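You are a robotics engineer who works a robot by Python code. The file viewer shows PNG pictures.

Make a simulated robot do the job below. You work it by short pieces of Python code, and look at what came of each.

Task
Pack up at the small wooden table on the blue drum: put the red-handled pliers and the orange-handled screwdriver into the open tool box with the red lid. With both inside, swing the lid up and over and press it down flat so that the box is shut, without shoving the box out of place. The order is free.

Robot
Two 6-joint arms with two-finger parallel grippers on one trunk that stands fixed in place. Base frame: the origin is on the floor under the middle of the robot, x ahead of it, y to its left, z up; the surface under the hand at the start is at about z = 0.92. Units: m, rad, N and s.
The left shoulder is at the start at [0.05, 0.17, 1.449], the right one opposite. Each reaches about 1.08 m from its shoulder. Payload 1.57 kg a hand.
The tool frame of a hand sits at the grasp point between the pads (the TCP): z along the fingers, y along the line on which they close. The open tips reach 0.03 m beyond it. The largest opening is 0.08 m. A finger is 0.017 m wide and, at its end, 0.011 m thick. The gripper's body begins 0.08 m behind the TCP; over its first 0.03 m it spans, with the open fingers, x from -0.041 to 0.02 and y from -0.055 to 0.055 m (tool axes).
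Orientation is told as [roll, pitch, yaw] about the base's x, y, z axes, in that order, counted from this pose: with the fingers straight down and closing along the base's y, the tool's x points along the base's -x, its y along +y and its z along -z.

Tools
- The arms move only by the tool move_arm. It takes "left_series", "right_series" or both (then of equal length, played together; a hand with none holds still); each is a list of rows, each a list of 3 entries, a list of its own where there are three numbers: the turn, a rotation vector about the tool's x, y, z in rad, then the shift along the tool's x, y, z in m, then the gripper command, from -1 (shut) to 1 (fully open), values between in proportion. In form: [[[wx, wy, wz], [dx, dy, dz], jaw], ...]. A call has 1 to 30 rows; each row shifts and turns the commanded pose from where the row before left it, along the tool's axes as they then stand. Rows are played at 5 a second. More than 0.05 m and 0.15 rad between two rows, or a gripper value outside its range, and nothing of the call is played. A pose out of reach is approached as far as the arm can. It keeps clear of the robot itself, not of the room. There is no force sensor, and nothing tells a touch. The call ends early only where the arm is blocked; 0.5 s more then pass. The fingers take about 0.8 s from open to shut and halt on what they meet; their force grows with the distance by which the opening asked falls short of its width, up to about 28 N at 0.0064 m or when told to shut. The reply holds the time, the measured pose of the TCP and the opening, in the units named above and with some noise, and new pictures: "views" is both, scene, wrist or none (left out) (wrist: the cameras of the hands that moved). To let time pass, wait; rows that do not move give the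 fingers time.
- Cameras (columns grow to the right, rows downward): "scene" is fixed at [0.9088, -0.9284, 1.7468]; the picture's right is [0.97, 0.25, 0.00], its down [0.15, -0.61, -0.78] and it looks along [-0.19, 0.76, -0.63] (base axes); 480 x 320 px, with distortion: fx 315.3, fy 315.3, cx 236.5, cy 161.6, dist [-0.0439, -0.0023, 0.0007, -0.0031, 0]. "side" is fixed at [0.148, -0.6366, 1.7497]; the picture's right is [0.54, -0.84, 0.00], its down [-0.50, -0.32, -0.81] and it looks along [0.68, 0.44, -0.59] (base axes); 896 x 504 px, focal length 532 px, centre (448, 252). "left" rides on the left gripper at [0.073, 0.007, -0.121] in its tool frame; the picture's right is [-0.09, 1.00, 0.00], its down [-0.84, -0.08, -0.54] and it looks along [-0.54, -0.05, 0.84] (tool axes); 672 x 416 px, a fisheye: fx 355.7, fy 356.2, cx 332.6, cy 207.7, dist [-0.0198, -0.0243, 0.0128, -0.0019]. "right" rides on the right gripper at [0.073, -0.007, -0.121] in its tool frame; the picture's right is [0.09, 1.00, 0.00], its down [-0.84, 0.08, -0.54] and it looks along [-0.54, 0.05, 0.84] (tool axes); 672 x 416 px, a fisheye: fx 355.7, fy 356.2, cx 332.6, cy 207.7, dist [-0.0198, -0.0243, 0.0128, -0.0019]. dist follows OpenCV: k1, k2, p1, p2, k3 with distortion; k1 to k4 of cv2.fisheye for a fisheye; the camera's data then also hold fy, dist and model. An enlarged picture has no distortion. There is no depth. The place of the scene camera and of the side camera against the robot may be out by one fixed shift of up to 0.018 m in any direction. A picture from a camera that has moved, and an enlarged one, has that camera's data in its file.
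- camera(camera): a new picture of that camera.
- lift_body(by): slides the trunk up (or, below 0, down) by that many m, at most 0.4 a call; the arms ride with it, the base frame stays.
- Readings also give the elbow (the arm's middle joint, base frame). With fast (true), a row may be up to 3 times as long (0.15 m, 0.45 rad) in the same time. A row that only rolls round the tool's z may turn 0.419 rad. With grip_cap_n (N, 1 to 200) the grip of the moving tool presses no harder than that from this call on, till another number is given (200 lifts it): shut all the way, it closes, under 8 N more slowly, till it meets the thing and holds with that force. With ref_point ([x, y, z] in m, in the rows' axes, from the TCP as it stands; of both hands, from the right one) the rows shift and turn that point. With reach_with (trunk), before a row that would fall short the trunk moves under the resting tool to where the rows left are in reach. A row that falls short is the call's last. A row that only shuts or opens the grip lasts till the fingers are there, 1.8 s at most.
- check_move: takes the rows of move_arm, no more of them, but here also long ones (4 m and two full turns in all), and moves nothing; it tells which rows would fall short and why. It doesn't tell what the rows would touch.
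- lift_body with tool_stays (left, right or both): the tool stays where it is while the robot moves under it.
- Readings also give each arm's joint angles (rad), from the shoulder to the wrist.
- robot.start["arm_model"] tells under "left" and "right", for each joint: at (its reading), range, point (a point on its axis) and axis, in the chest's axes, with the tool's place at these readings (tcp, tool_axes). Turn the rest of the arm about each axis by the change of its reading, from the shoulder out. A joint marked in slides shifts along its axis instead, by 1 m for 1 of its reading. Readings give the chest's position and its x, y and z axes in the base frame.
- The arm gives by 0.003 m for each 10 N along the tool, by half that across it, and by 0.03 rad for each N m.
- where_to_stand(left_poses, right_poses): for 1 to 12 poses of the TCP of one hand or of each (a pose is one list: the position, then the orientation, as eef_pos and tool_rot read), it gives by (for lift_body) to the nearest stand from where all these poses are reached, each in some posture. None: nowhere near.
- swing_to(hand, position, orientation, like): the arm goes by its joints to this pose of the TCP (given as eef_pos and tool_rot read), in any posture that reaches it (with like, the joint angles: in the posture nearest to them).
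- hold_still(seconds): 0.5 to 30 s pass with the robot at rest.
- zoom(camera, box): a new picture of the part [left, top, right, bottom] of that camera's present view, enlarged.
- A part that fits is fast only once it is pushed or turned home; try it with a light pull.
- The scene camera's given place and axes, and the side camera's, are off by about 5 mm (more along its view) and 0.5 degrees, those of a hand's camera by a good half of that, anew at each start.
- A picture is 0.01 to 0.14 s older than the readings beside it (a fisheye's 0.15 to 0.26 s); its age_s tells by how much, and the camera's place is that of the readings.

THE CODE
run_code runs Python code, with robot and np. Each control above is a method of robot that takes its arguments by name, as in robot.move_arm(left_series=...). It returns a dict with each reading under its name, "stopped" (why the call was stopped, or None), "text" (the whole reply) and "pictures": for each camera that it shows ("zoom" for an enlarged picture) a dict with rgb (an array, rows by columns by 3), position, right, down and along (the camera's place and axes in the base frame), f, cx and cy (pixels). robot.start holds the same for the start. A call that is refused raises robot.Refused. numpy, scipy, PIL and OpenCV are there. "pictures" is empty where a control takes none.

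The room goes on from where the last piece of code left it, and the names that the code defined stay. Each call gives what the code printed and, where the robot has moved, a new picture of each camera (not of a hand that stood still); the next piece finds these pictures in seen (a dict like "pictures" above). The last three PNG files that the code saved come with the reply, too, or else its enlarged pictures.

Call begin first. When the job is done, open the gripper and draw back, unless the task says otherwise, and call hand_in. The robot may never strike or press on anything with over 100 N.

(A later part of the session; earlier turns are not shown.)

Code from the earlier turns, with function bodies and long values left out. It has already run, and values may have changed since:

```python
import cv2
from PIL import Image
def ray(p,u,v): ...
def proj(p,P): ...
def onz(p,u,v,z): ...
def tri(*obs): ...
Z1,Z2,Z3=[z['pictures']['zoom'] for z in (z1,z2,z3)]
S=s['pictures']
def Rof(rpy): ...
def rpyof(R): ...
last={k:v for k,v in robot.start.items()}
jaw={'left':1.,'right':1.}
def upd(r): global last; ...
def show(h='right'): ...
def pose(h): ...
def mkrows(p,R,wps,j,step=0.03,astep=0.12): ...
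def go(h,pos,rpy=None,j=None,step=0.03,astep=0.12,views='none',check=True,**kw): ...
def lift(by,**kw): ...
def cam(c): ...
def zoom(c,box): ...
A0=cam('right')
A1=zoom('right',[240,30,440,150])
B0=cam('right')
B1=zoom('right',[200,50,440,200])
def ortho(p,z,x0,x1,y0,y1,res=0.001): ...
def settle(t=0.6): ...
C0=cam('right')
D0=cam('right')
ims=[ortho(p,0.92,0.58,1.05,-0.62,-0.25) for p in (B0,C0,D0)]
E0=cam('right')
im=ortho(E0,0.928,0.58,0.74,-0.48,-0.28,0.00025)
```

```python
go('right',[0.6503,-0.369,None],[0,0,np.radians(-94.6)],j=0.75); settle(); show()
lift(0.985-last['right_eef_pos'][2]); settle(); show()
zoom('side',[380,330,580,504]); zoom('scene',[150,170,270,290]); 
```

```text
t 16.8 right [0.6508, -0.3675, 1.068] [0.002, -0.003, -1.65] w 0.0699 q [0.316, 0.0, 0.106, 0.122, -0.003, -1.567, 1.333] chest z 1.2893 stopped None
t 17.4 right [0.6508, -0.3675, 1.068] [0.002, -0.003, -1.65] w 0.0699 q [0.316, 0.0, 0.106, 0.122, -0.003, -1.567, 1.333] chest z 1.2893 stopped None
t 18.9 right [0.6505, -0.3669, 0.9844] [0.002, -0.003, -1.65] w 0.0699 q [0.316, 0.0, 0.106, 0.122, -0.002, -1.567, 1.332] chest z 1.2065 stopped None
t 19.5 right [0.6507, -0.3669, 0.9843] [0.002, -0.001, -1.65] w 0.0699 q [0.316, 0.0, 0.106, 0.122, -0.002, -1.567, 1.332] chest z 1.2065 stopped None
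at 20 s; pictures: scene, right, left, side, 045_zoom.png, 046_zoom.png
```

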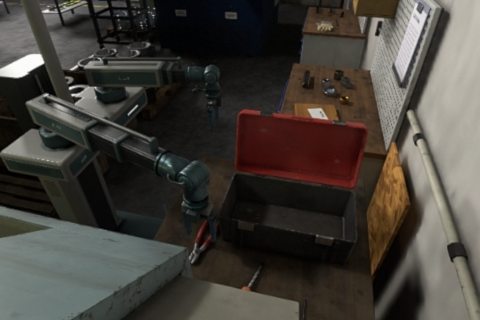

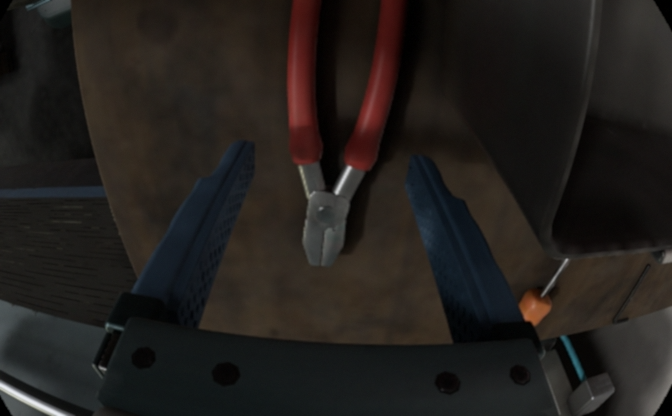

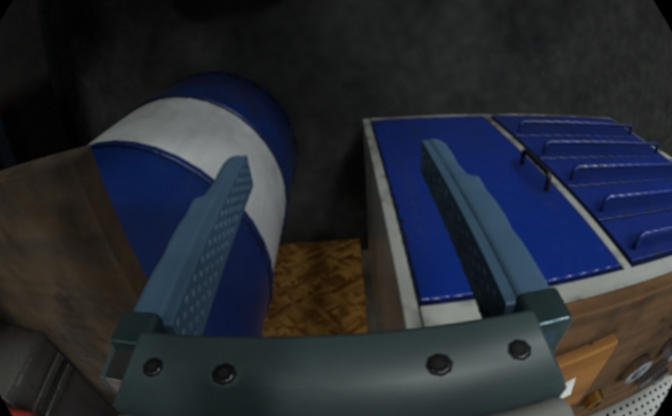

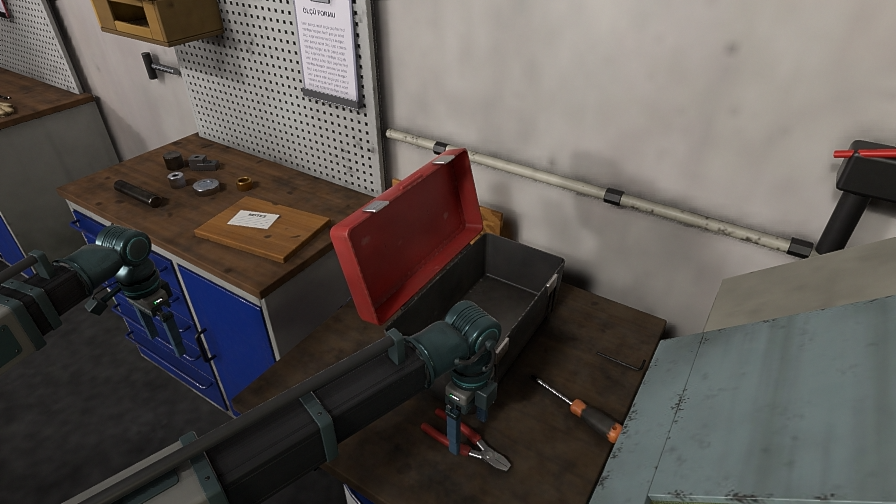

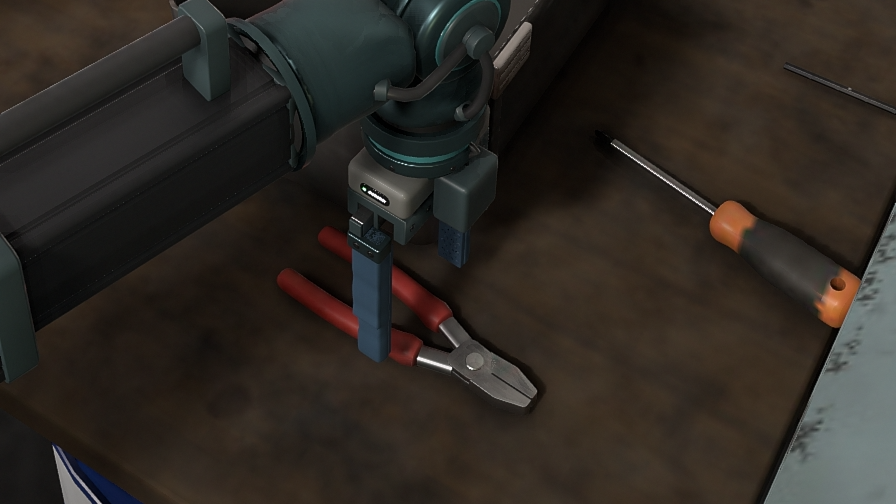

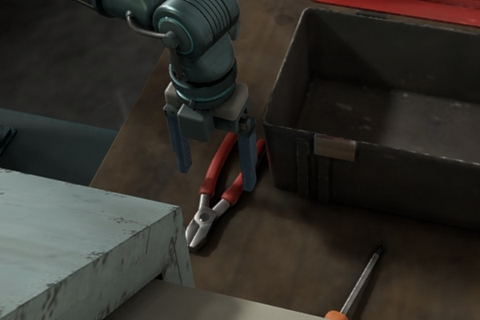

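```python
F0=cam('right')
print('rivet',tri((F0,324,215),(E0,325,147),(D0,332,88)))
print('tip',tri((F0,320,265),(E0,319,192),(D0,329,118)))
print('grip1 start',tri((F0,307,163),(E0,316,108),(D0,328,61)))
print('grip2 start',tri((F0,356,166),(E0,352,114),(D0,351,65)))
print(onz(F0,292,150,0.928),onz(F0,377,156,0.928))
p,R=pose('right')
print(proj(F0,[p+R@np.array([0.0085,s*0.035,0.03]) for s in(-1,1)]))
ims=[ortho(p,0.92,0.50,0.70,-0.58,-0.38,0.0005) for p in (D0,E0,F0)]
Image.fromarray(np.clip(np.concatenate(ims,1)*2.2,0,255).astype(np.uint8)).save('o.png')
```

```text
rivet (array([ 0.6456, -0.406 ,  0.939 ]), array([0.0014, 0.0017, 0.001 ]))
tip (array([ 0.6441, -0.4441,  0.9401]), array([0.0003, 0.0009, 0.0007]))
grip1 start (array([ 0.637 , -0.3746,  0.9376]), array([0.0007, 0.0012, 0.0005]))
grip2 start (array([ 0.6637, -0.3775,  0.935 ]), array([0.0002, 0.0008, 0.0007]))
[ 0.6289 -0.3716  0.928 ] [ 0.6759 -0.3746  0.928 ]
[[259.2873 141.7085]
 [406.8472 154.3682]]
at 20 s; pictures: o.png
```

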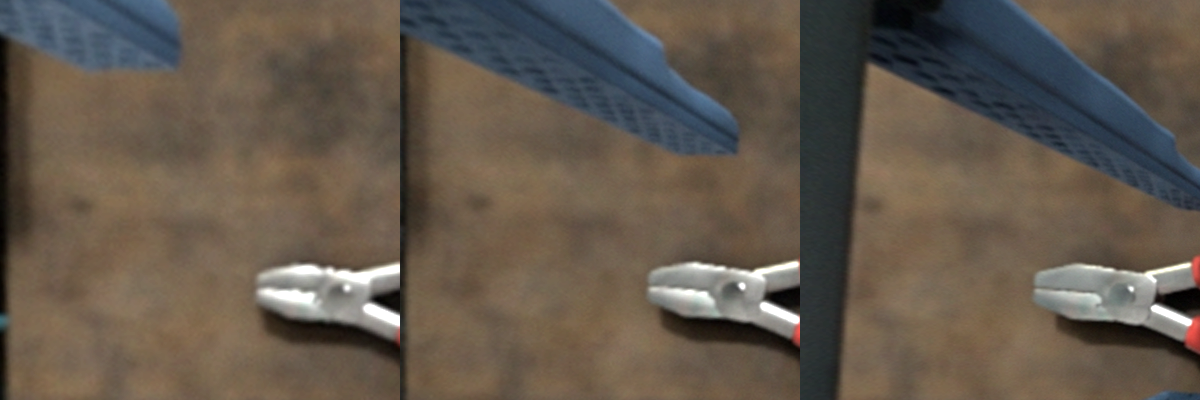

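```python
lift(0.953-last['right_eef_pos'][2]); settle(); show()
print('dz',last['chest position'][2]-last['right_eef_pos'][2])
def grip(h,j,n=3,**kw):
    jaw[h]=j
    r=upd(robot.move_arm(**{h+'_series':[[[0,0,0],[0,0,0],float(j)]]*n},**kw)); show(h); return r
zoom('side',[400,370,550,504]); 
```

```text
t 20.6 right [0.651, -0.3668, 0.953] [0.002, -0.003, -1.65] w 0.0699 q [0.316, 0.0, 0.106, 0.122, -0.003, -1.567, 1.333] chest z 1.174 stopped None
t 21.2 right [0.6511, -0.3672, 0.953] [0.002, -0.003, -1.65] w 0.0699 q [0.318, 0.0, 0.106, 0.122, -0.003, -1.567, 1.332] chest z 1.174 stopped None
dz 0.22099999999999997
at 21 s; pictures: scene, right, left, side, 051_zoom.png
```

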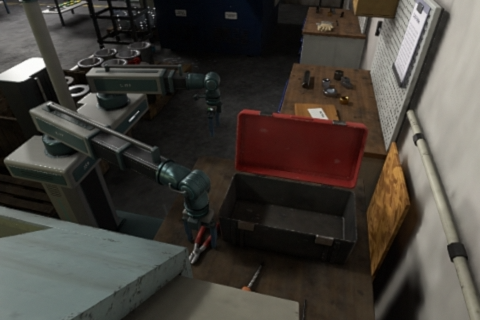

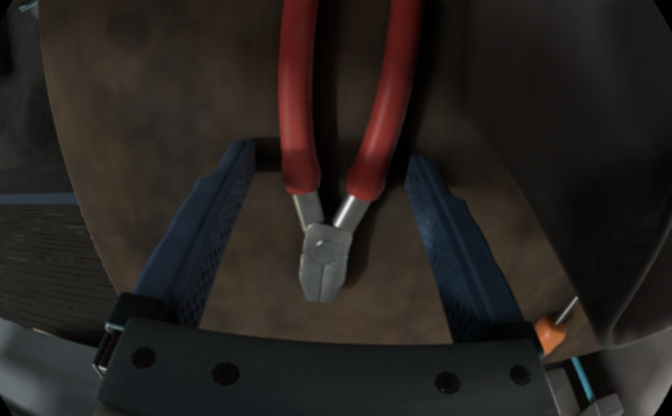

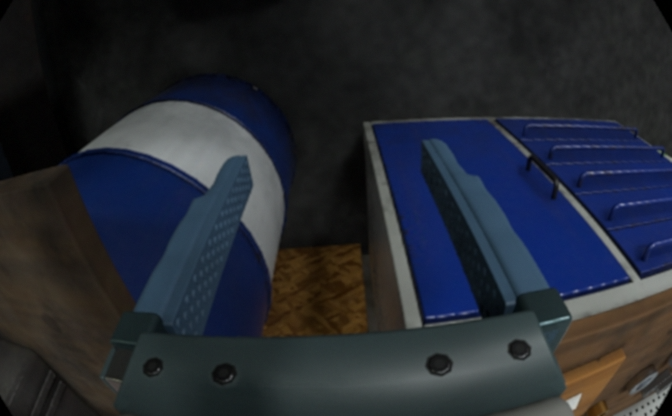

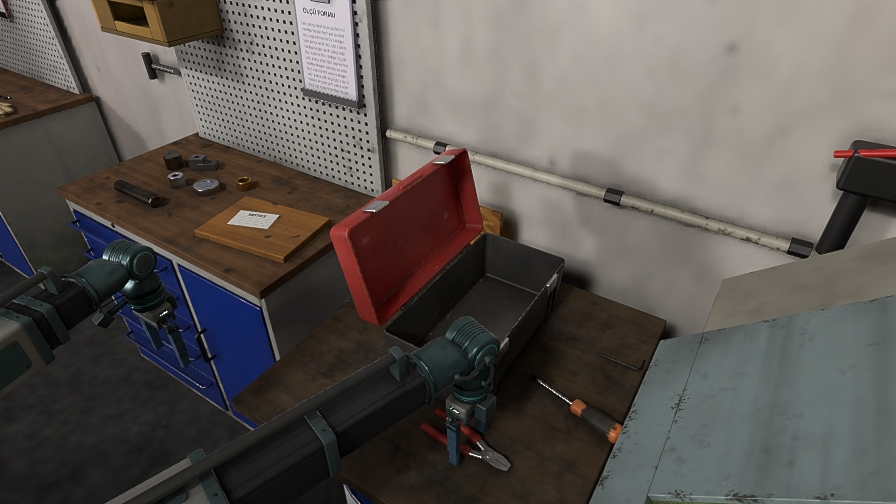

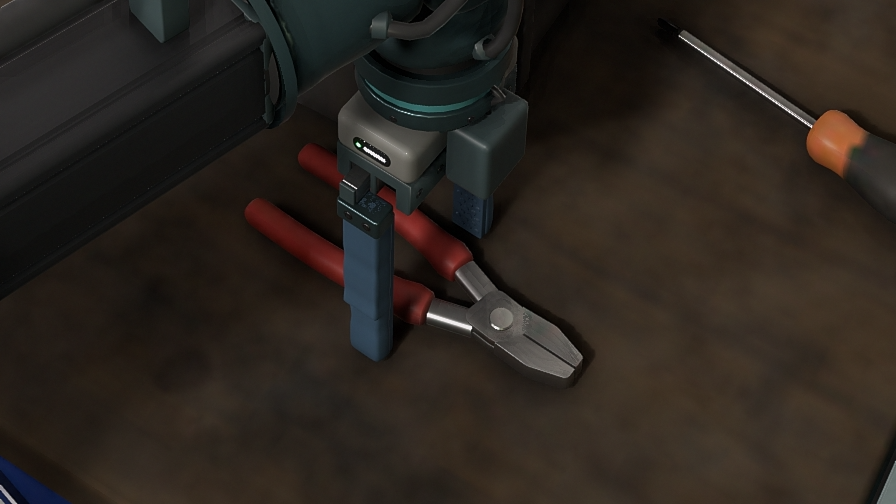

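```python
go('right',[0.6525,-0.372,0.9535],[0,0,np.radians(-94.6)])
grip('right',0.4,n=3); grip('right',-1,n=3); settle(); show()
lift(0.03); settle(); show()
zoom('side',[400,350,570,504]); 
```

```text
t 21.7 right [0.6519, -0.3731, 0.9533] [-0.003, 0.005, -1.648] w 0.0699 q [0.326, 0.0, 0.108, 0.126, 0.005, -1.574, 1.323] chest z 1.174 stopped None
t 22.9 right [0.652, -0.3734, 0.9534] [-0.003, 0.005, -1.648] w 0.0559 q [0.326, 0.0, 0.11, 0.126, 0.005, -1.574, 1.323] chest z 1.174 stopped None
t 24.1 right [0.6516, -0.3728, 0.9534] [0.006, 0.002, -1.647] w 0.0477 q [0.326, 0.0, 0.108, 0.124, 0.003, -1.566, 1.323] chest z 1.1736 stopped None
t 24.7 right [0.6516, -0.3729, 0.9534] [0.006, 0.003, -1.647] w 0.0477 q [0.326, 0.0, 0.108, 0.124, 0.003, -1.566, 1.323] chest z 1.1736 stopped None
t 25.7 right [0.652, -0.3715, 0.9844] [0.004, 0.002, -1.649] w 0.0477 q [0.325, 0.0, 0.108, 0.124, 0.002, -1.567, 1.323] chest z 1.2039 stopped None
t 26.3 right [0.6518, -0.3714, 0.9845] [0.004, 0.002, -1.649] w 0.0477 q [0.325, 0.0, 0.108, 0.124, 0.002, -1.567, 1.323] chest z 1.2039 stopped None
at 26 s; pictures: scene, right, left, side, 060_zoom.png
```

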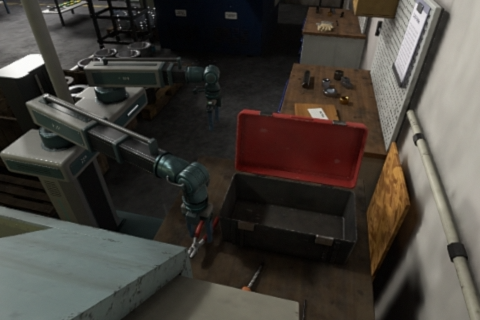

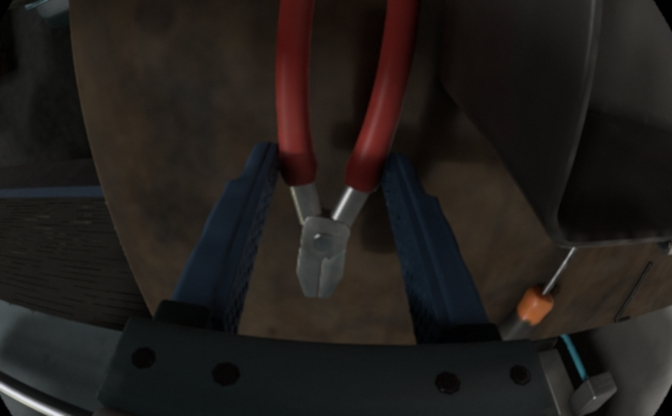

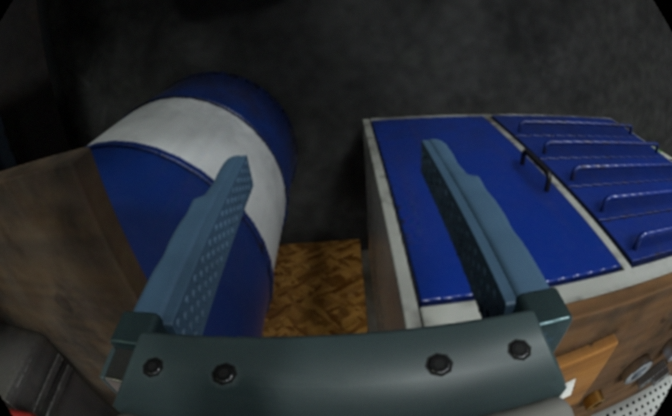

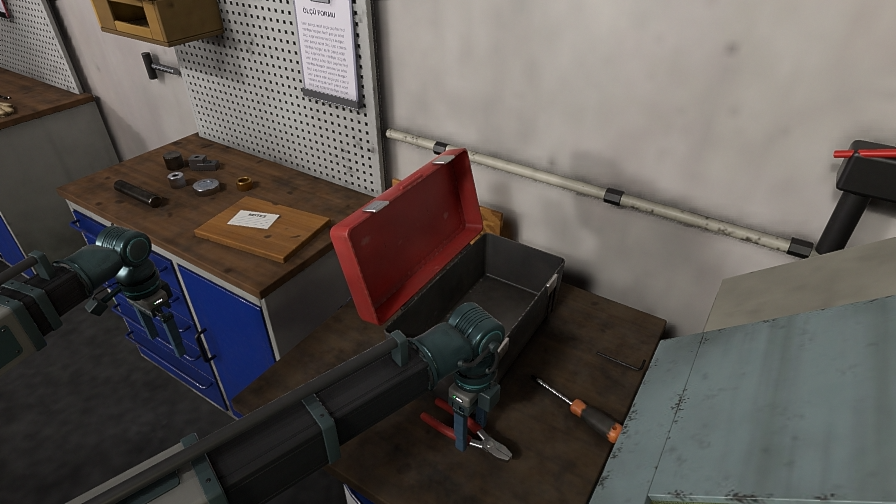

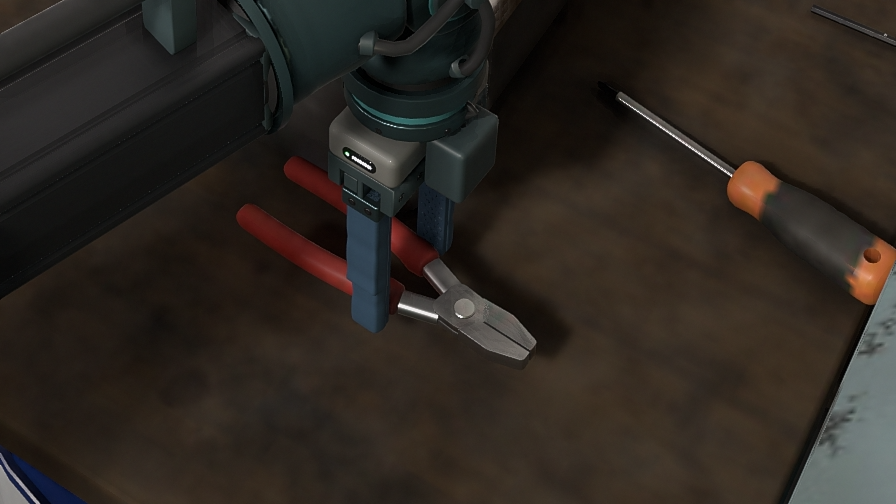

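```python
lift(1.13-last['right_eef_pos'][2])
go('right',[0.66,-0.33,None],[0,0,0],step=0.02,astep=0.09)
go('right',[0.835,-0.218,None],[0,0,0],step=0.015); settle(); show()
G0=cam('right')
```

```text
t 28.5 right [0.6512, -0.3723, 1.1291] [0.004, 0.002, -1.649] w 0.0477 q [0.325, 0.0, 0.108, 0.124, 0.002, -1.567, 1.323] chest z 1.3496 stopped None
t 32.8 right [0.662, -0.3287, 1.1288] [0.002, 0.01, -0.002] w 0.0477 q [0.255, 0.0, 0.108, 0.124, 0.002, -1.578, -0.253] chest z 1.3497 stopped None
t 36.0 right [0.8338, -0.2177, 1.1283] [0.007, -0.008, -0.002] w 0.0477 q [0.065, 0.0, 0.183, 0.197, 0.007, -1.562, -0.061] chest z 1.3497 stopped None
t 36.6 right [0.8335, -0.2179, 1.1284] [0.008, -0.01, -0.002] w 0.0477 q [0.065, 0.0, 0.183, 0.197, 0.007, -1.562, -0.061] chest z 1.3497 stopped None
at 37 s; pictures: scene, right, left, side
```

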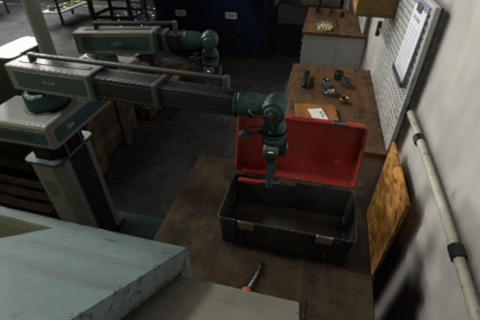

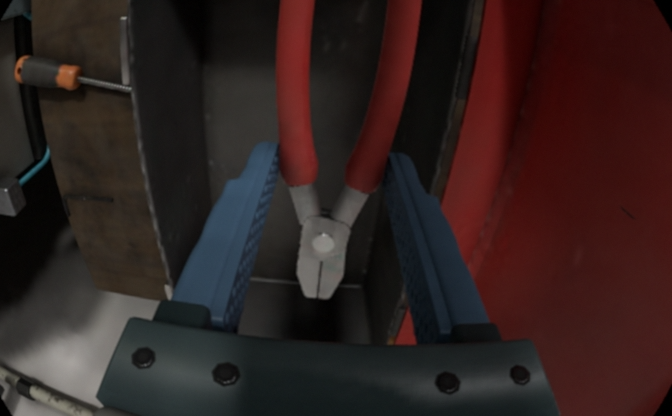

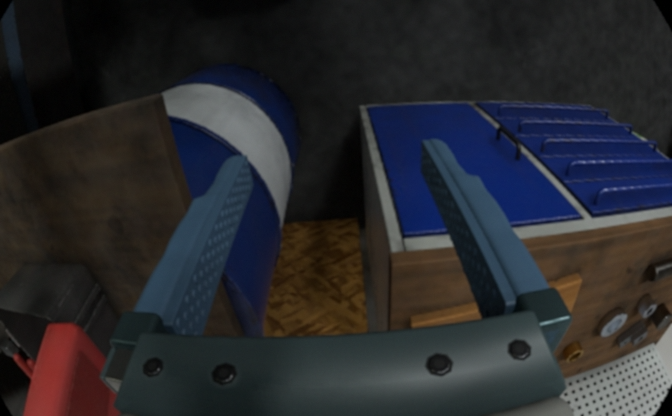

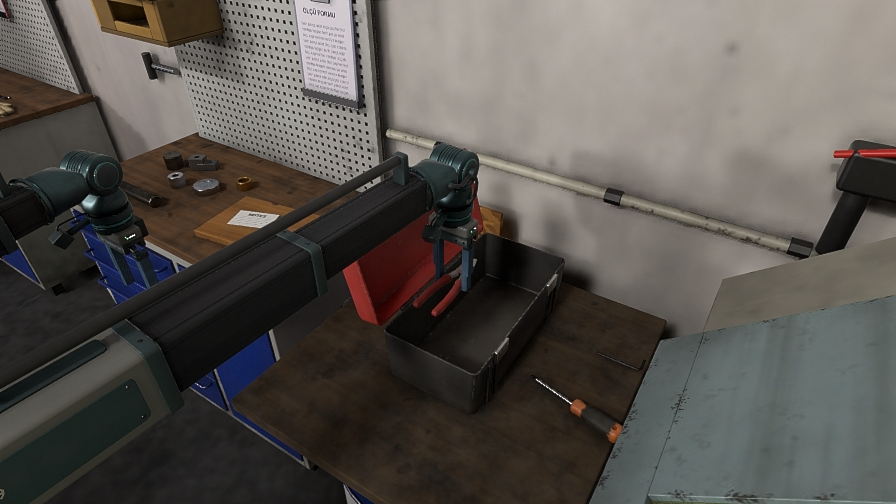

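```python
print('floor corner',tri((G0,361,287),(C0,388,258),(Z2,511,243)),tri((G0,361,287),(C0,388,258)))
lift(0.99-last['right_eef_pos'][2]); settle(); show()
H0=cam('right')
ims=[ortho(p,0.925,0.76,1.10,-0.35,-0.14,0.0007) for p in (C0,G0,H0)]
Image.fromarray(np.clip(np.concatenate(ims,1)*2.8,0,255).astype(np.uint8)).save('o.png')
```

```text
floor corner (array([ 1.1004, -0.1504,  0.9107]), array([0.0067, 0.0021, 0.0075])) (array([ 1.0638, -0.1616,  0.955 ]), array([0.0005, 0.0005]))
t 38.5 right [0.8336, -0.2198, 0.9889] [0.006, -0.006, -0.003] w 0.0477 q [0.065, 0.0, 0.183, 0.197, 0.007, -1.562, -0.063] chest z 1.2109 stopped None
t 39.1 right [0.8328, -0.2182, 0.9904] [0.007, -0.007, -0.002] w 0.0477 q [0.065, 0.0, 0.183, 0.197, 0.007, -1.562, -0.063] chest z 1.2117 stopped None
at 39 s; pictures: scene, right, left, side, o.png
```

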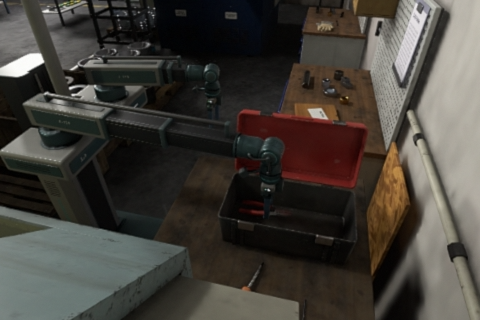

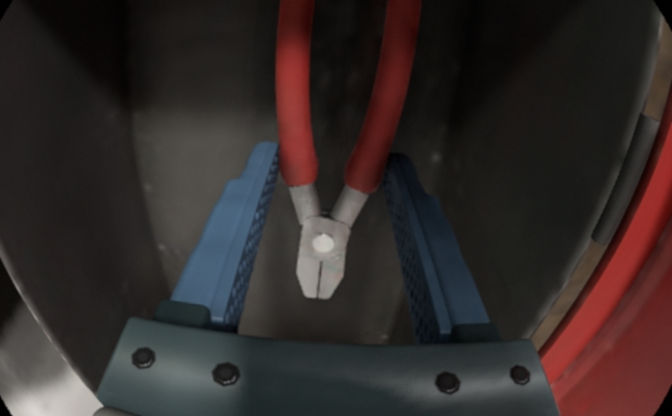

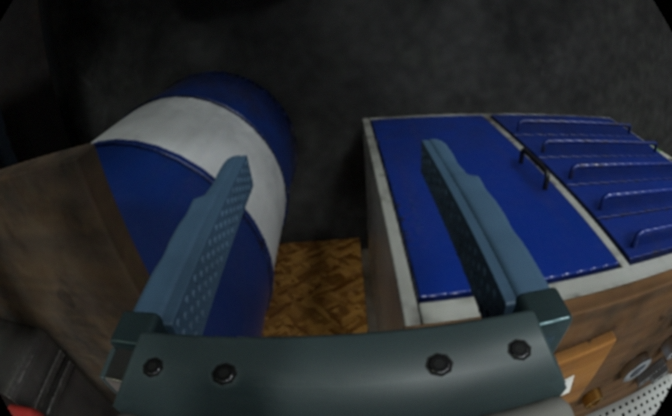

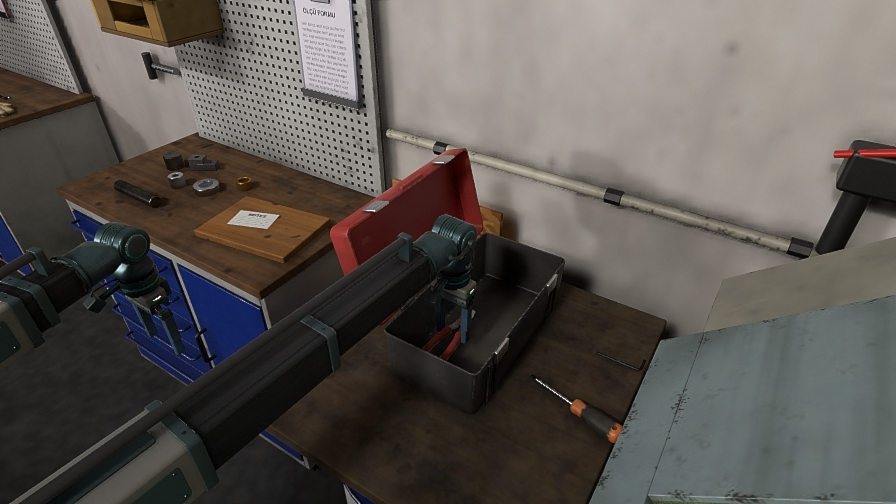

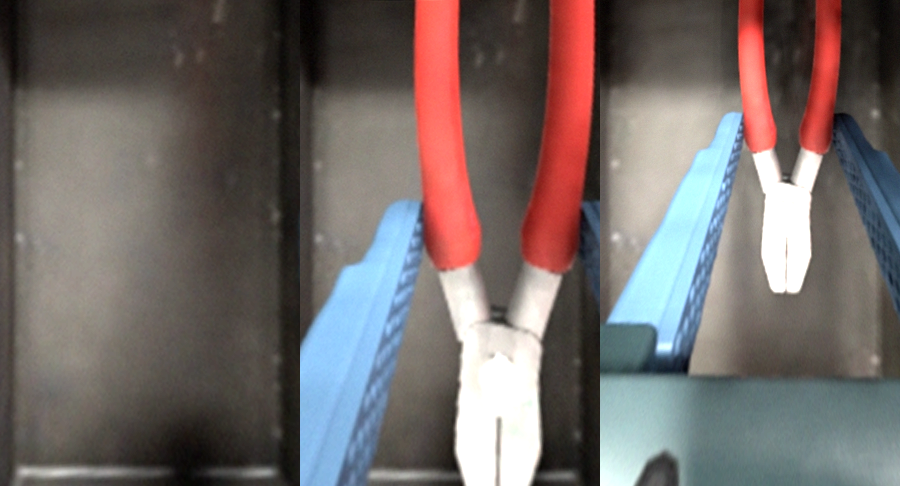

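```python
lift(0.964-last['right_eef_pos'][2]); settle(0.5)
lift(0.9575-last['right_eef_pos'][2]); settle(0.5); show()
H1=cam('right')
grip('right',0.3,n=3); grip('right',0.6,n=3); settle(0.5)
H2=cam('right')
lift(1.13-last['right_eef_pos'][2]); settle(); show()
Image.fromarray(np.concatenate([H1['rgb'],H2['rgb']],1)).save('o.png')
```

```text
t 40.0 right [0.8336, -0.2188, 0.9643] [0.007, -0.009, -0.002] w 0.0477 q [0.065, 0.0, 0.183, 0.197, 0.007, -1.562, -0.063] chest z 1.1835 stopped None
t 41.2 right [0.8339, -0.2186, 0.9571] [0.005, -0.005, -0.005] w 0.0477 q [0.065, 0.0, 0.185, 0.199, 0.005, -1.564, -0.061] chest z 1.1781 stopped None
t 41.7 right [0.8339, -0.2186, 0.9571] [0.005, -0.005, -0.005] w 0.0477 q [0.065, 0.0, 0.185, 0.199, 0.005, -1.564, -0.061] chest z 1.1782 stopped None
t 42.9 right [0.8338, -0.2186, 0.9566] [-0.001, -0.006, -0.005] w 0.0518 q [0.063, 0.0, 0.183, 0.197, 0.002, -1.564, -0.059] chest z 1.1781 stopped None
t 44.3 right [0.8339, -0.2188, 0.9566] [-0.001, -0.006, -0.005] w 0.0638 q [0.063, 0.0, 0.185, 0.197, 0.0, -1.564, -0.059] chest z 1.1782 stopped None
t 47.1 right [0.834, -0.2183, 1.1296] [-0.001, -0.006, -0.005] w 0.0638 q [0.063, 0.0, 0.183, 0.197, 0.0, -1.566, -0.059] chest z 1.3527 stopped None
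t 47.7 right [0.8334, -0.2192, 1.1299] [-0.001, -0.006, -0.005] w 0.0638 q [0.063, 0.0, 0.183, 0.197, 0.0, -1.564, -0.059] chest z 1.3514 stopped None
at 48 s; pictures: scene, right, left, side, o.png
```

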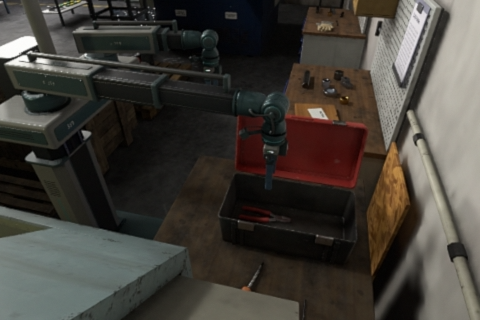

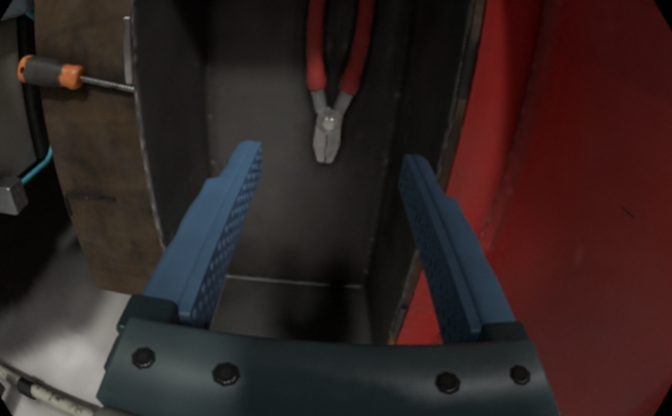

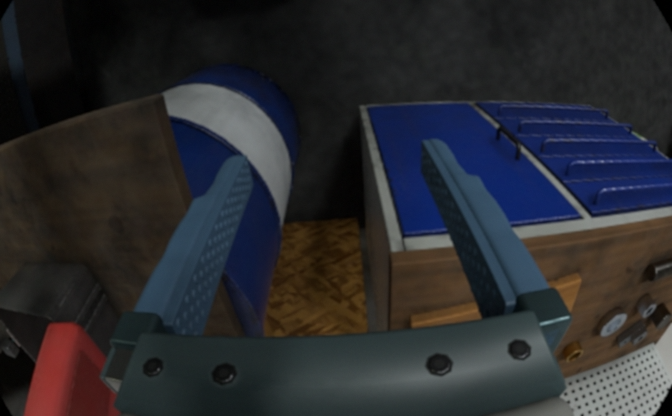

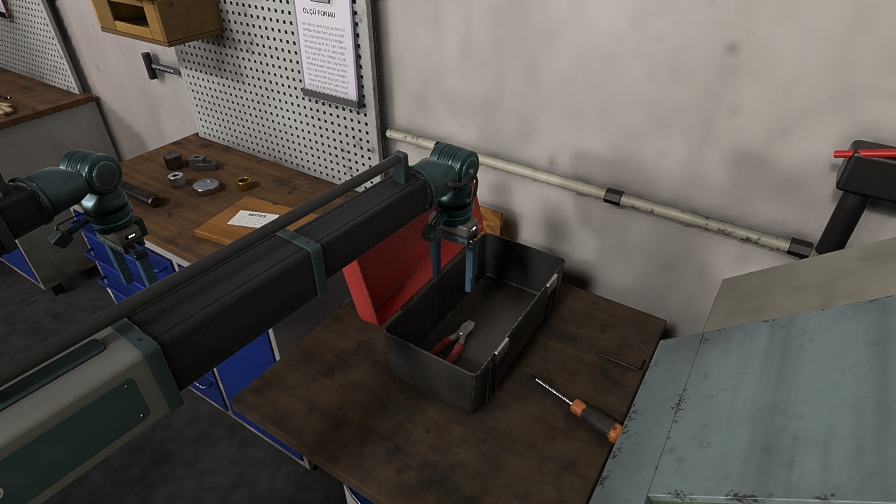

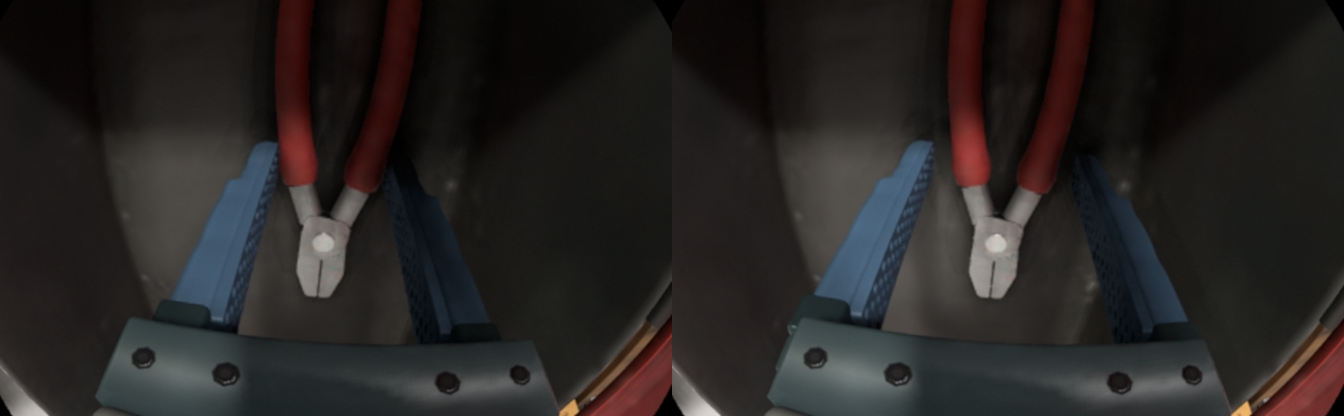

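```python
print('grey box',tri((C0,76,181),(D0,522,265)))
go('right',[0.82,-0.36,None],[0,0,np.radians(-40)],j=0.6)
go('right',[0.822,-0.50,None],[0,0,np.radians(-105)]); settle(); show()
I0=cam('right')
lift(-0.06); settle(); show()
I1=cam('right')
ims=[ortho(p,0.938,0.76,0.90,-0.62,-0.42,0.0004) for p in (B0,I0,I1)]
Image.fromarray(np.clip(np.concatenate(ims,0)*1.6,0,255).astype(np.uint8)).save('o.png')
```

```text
grey box (array([ 0.9282, -0.5886,  1.023 ]), array([0., 0.]))
t 49.4 right [0.8196, -0.3603, 1.1295] [0.002, 0.005, -0.697] w 0.0638 q [0.244, 0.0, 0.188, 0.202, 0.005, -1.571, 0.452] chest z 1.3514 stopped None
t 51.9 right [0.8236, -0.4997, 1.1302] [0.0, -0.002, -1.828] w 0.0638 q [0.403, 0.0, 0.213, 0.225, 0.0, -1.569, 1.424] chest z 1.3514 stopped None
t 52.5 right [0.8237, -0.4995, 1.1301] [0.001, -0.003, -1.825] w 0.0638 q [0.403, 0.0, 0.213, 0.225, -0.002, -1.567, 1.422] chest z 1.3509 stopped None
t 53.8 right [0.8234, -0.5003, 1.0715] [0.001, -0.003, -1.825] w 0.0638 q [0.403, 0.0, 0.213, 0.225, 0.0, -1.567, 1.422] chest z 1.2914 stopped None
t 54.4 right [0.8236, -0.5003, 1.0714] [0.001, -0.003, -1.825] w 0.0638 q [0.403, 0.0, 0.213, 0.225, 0.0, -1.569, 1.422] chest z 1.2913 stopped None
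at 54 s; pictures: scene, right, left, side, o.png
```

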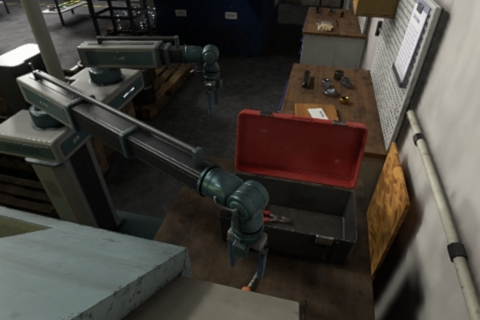

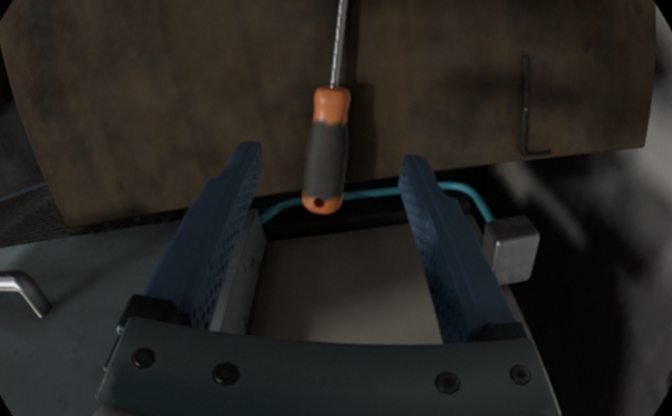

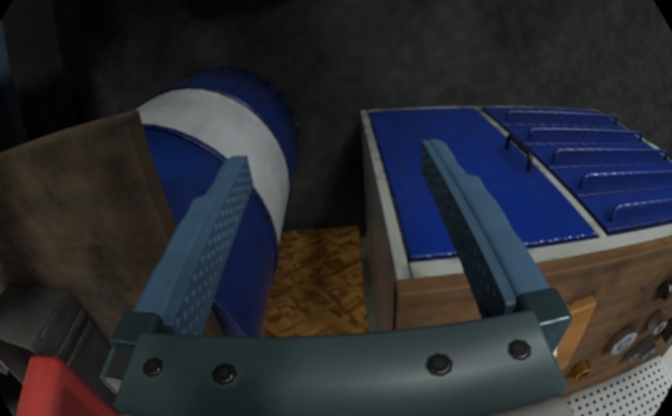

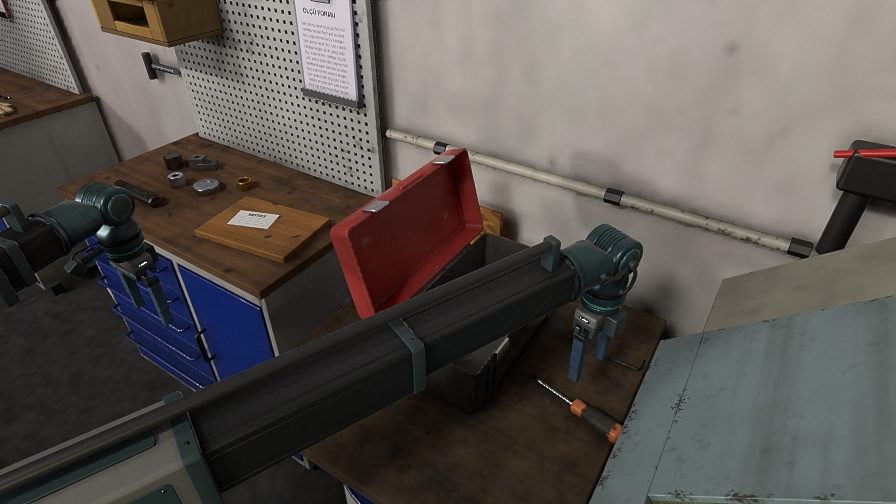

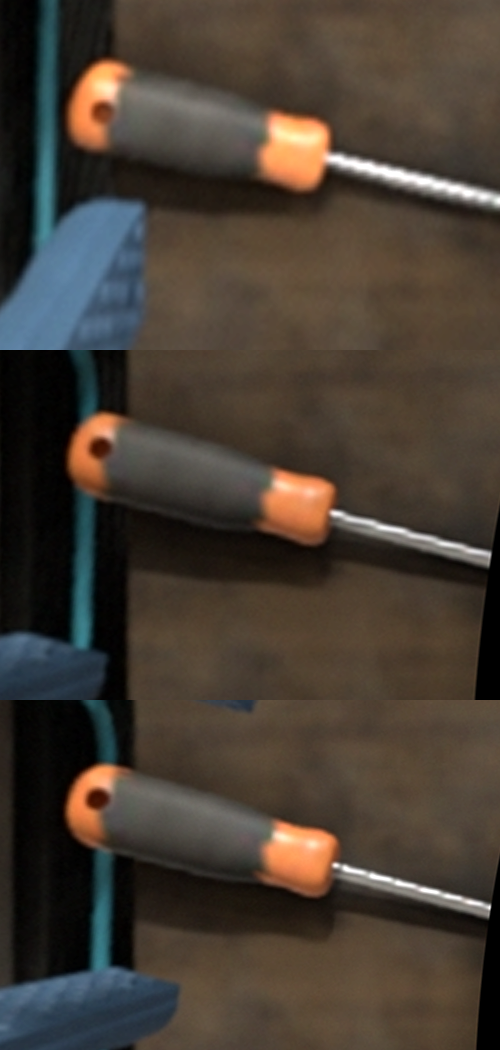

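```python
go('right',[0.8156,-0.531,None],[0,0,np.radians(-103.5)],j=0.6); settle(); show()
lift(0.995-last['right_eef_pos'][2]); settle(); show()
zoom('side',[520,230,760,470]); 
```

```text
t 55.7 right [0.8138, -0.5297, 1.0708] [0.003, 0.002, -1.809] w 0.0638 q [0.442, 0.0, 0.215, 0.227, 0.002, -1.566, 1.37] chest z 1.2913 stopped None
t 56.3 right [0.8139, -0.5298, 1.0708] [0.003, 0.002, -1.811] w 0.0638 q [0.442, 0.0, 0.215, 0.227, 0.002, -1.566, 1.37] chest z 1.2913 stopped None
t 57.8 right [0.8128, -0.5298, 0.996] [0.003, 0.002, -1.811] w 0.0638 q [0.442, 0.0, 0.215, 0.227, 0.002, -1.566, 1.37] chest z 1.2164 stopped None
t 58.4 right [0.8132, -0.5304, 0.9944] [0.003, 0.002, -1.811] w 0.0638 q [0.442, 0.0, 0.215, 0.227, 0.002, -1.566, 1.368] chest z 1.2159 stopped None
at 58 s; pictures: scene, right, left, side, 101_zoom.png
```

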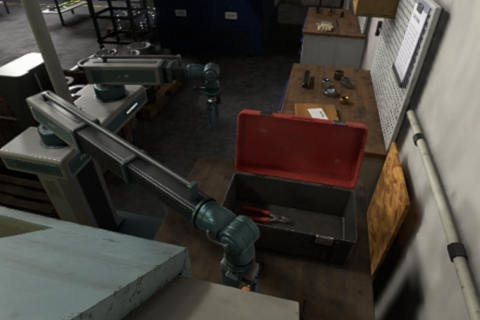

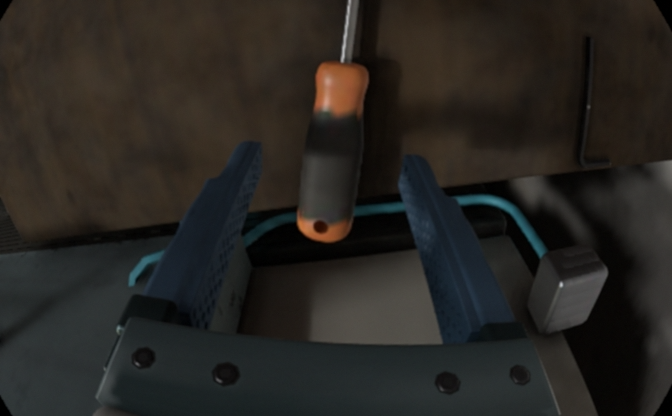

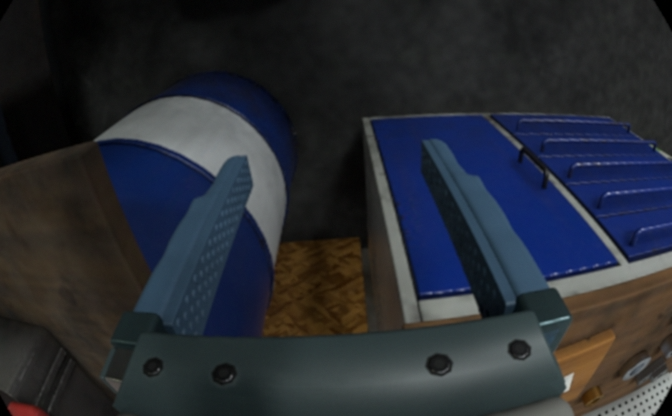

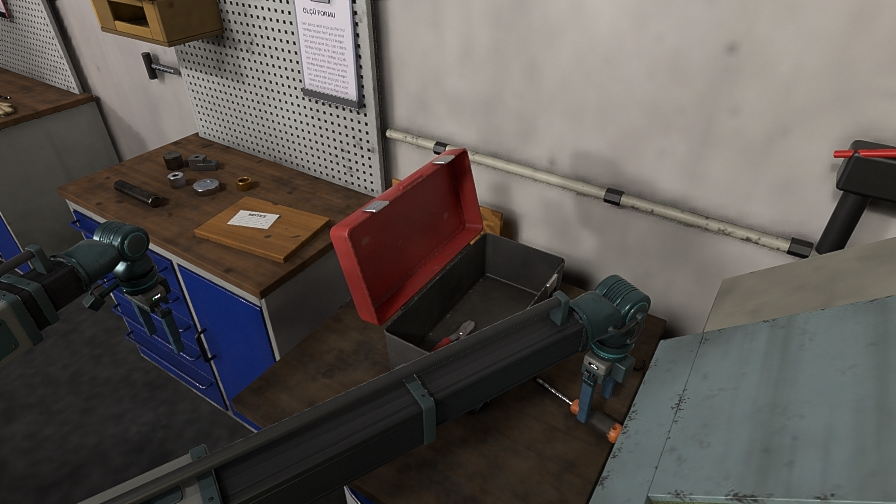

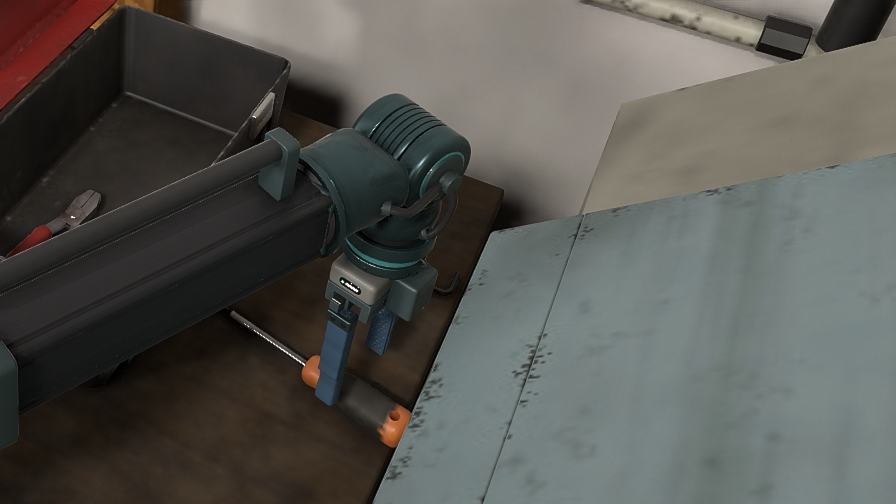

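```python
go('right',[0.815,-0.532,None],[0,0,np.radians(-103.5)],j=0.6)
lift(0.9555-last['right_eef_pos'][2]); settle(); show()
J0=cam('right')
grip('right',0.15,n=2); grip('right',-0.1,n=2); grip('right',-1,n=3); settle(0.5); show()
J1=cam('right')
lift(0.03); settle(); show()
Image.fromarray(np.concatenate([J0['rgb'],J1['rgb']],1)).save('o.png')
```

```text
t 58.8 right [0.8147, -0.5321, 0.994] [0.003, 0.002, -1.811] w 0.0638 q [0.443, 0.0, 0.216, 0.229, 0.002, -1.566, 1.368] chest z 1.2159 stopped None
t 59.9 right [0.8157, -0.5308, 0.9564] [0.003, 0.002, -1.811] w 0.0638 q [0.443, 0.0, 0.216, 0.229, 0.002, -1.566, 1.368] chest z 1.1787 stopped None
t 60.5 right [0.8159, -0.5306, 0.9563] [0.003, 0.002, -1.809] w 0.0638 q [0.443, 0.0, 0.216, 0.229, 0.002, -1.566, 1.368] chest z 1.1788 stopped None
t 61.4 right [0.8159, -0.5313, 0.9563] [0.003, 0.002, -1.809] w 0.0457 q [0.443, 0.0, 0.216, 0.229, 0.002, -1.567, 1.368] chest z 1.1788 stopped None
t 62.4 right [0.8167, -0.533, 0.956] [0.001, 0.002, -1.809] w 0.0359 q [0.442, 0.0, 0.216, 0.229, 0.002, -1.567, 1.368] chest z 1.1788 stopped None
t 63.6 right [0.8163, -0.5327, 0.9561] [0.0, 0.003, -1.81] w 0.0321 q [0.442, 0.0, 0.216, 0.229, 0.002, -1.569, 1.368] chest z 1.1788 stopped None
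t 64.1 right [0.8163, -0.5327, 0.9561] [0.0, 0.003, -1.81] w 0.0321 q [0.442, 0.0, 0.216, 0.229, 0.002, -1.569, 1.368] chest z 1.1788 stopped None
t 65.1 right [0.8153, -0.5323, 0.9857] [0.0, 0.003, -1.81] w 0.0321 q [0.443, 0.0, 0.216, 0.229, 0.002, -1.569, 1.368] chest z 1.206 stopped None
t 65.7 right [0.8151, -0.5322, 0.9857] [0.0, 0.003, -1.811] w 0.0321 q [0.443, 0.0, 0.216, 0.229, 0.002, -1.569, 1.368] chest z 1.2059 stopped None
at 66 s; pictures: scene, right, left, side, o.png
```

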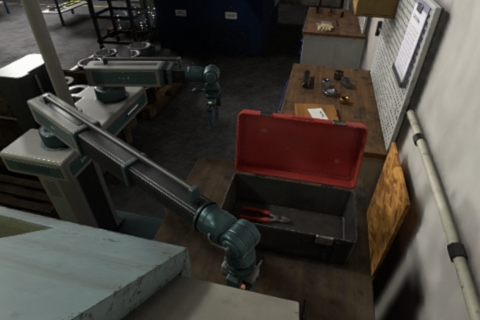

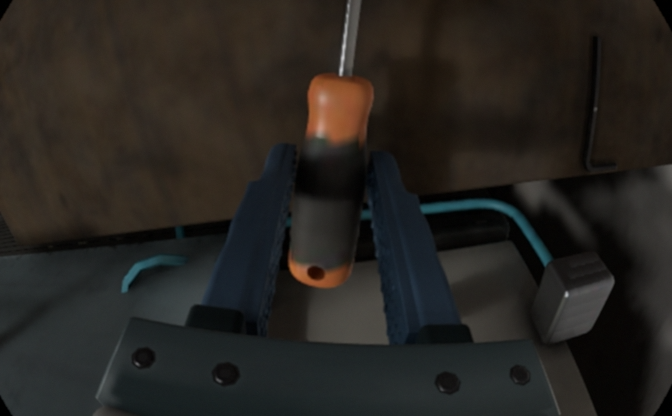

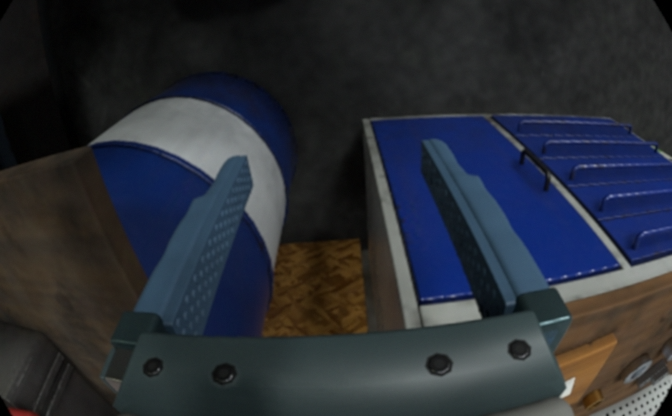

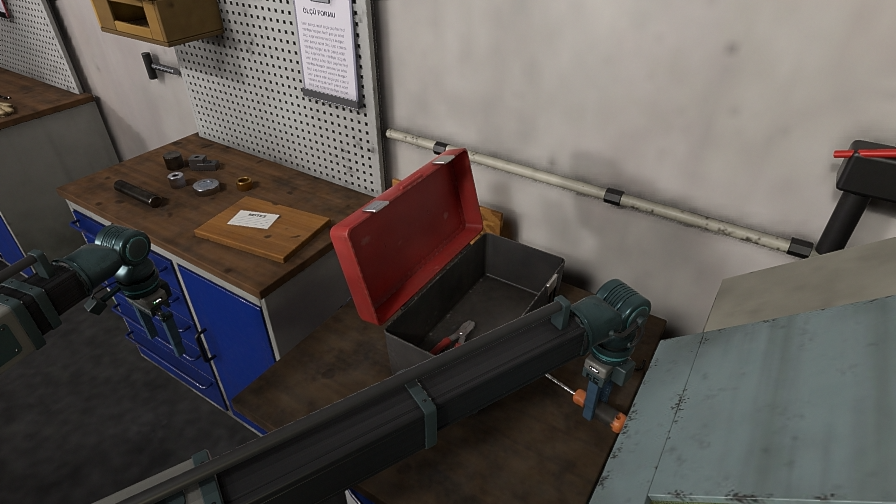

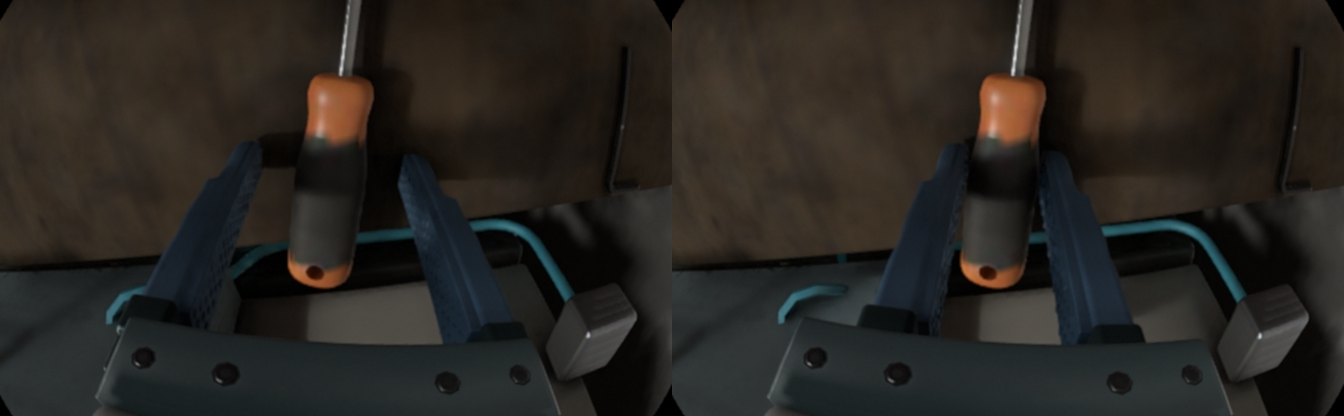

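```python
lift(1.13-last['right_eef_pos'][2])
go('right',[0.84,-0.45,None],[0,0,np.radians(-80)],step=0.02,astep=0.09)
go('right',[0.905,-0.285,None],[0,0,0],step=0.015,astep=0.08); settle(); show()
```

```text
t 68.0 right [0.8161, -0.5319, 1.1284] [0.0, 0.001, -1.81] w 0.0321 q [0.443, 0.0, 0.216, 0.229, 0.0, -1.569, 1.368] chest z 1.3513 stopped None
t 69.5 right [0.8394, -0.4493, 1.1301] [0.001, -0.004, -1.393] w 0.0321 q [0.34, 0.0, 0.211, 0.223, -0.002, -1.567, 1.052] chest z 1.3514 stopped None
t 73.4 right [0.9052, -0.2851, 1.1288] [0.005, 0.001, -0.001] w 0.0321 q [0.134, 0.0, 0.225, 0.237, 0.005, -1.571, -0.134] chest z 1.3511 stopped None
t 74.0 right [0.9052, -0.2852, 1.1288] [0.005, -0.001, -0.003] w 0.0321 q [0.136, 0.0, 0.225, 0.237, 0.005, -1.571, -0.133] chest z 1.3511 stopped None
at 74 s; pictures: scene, right, left, side
```

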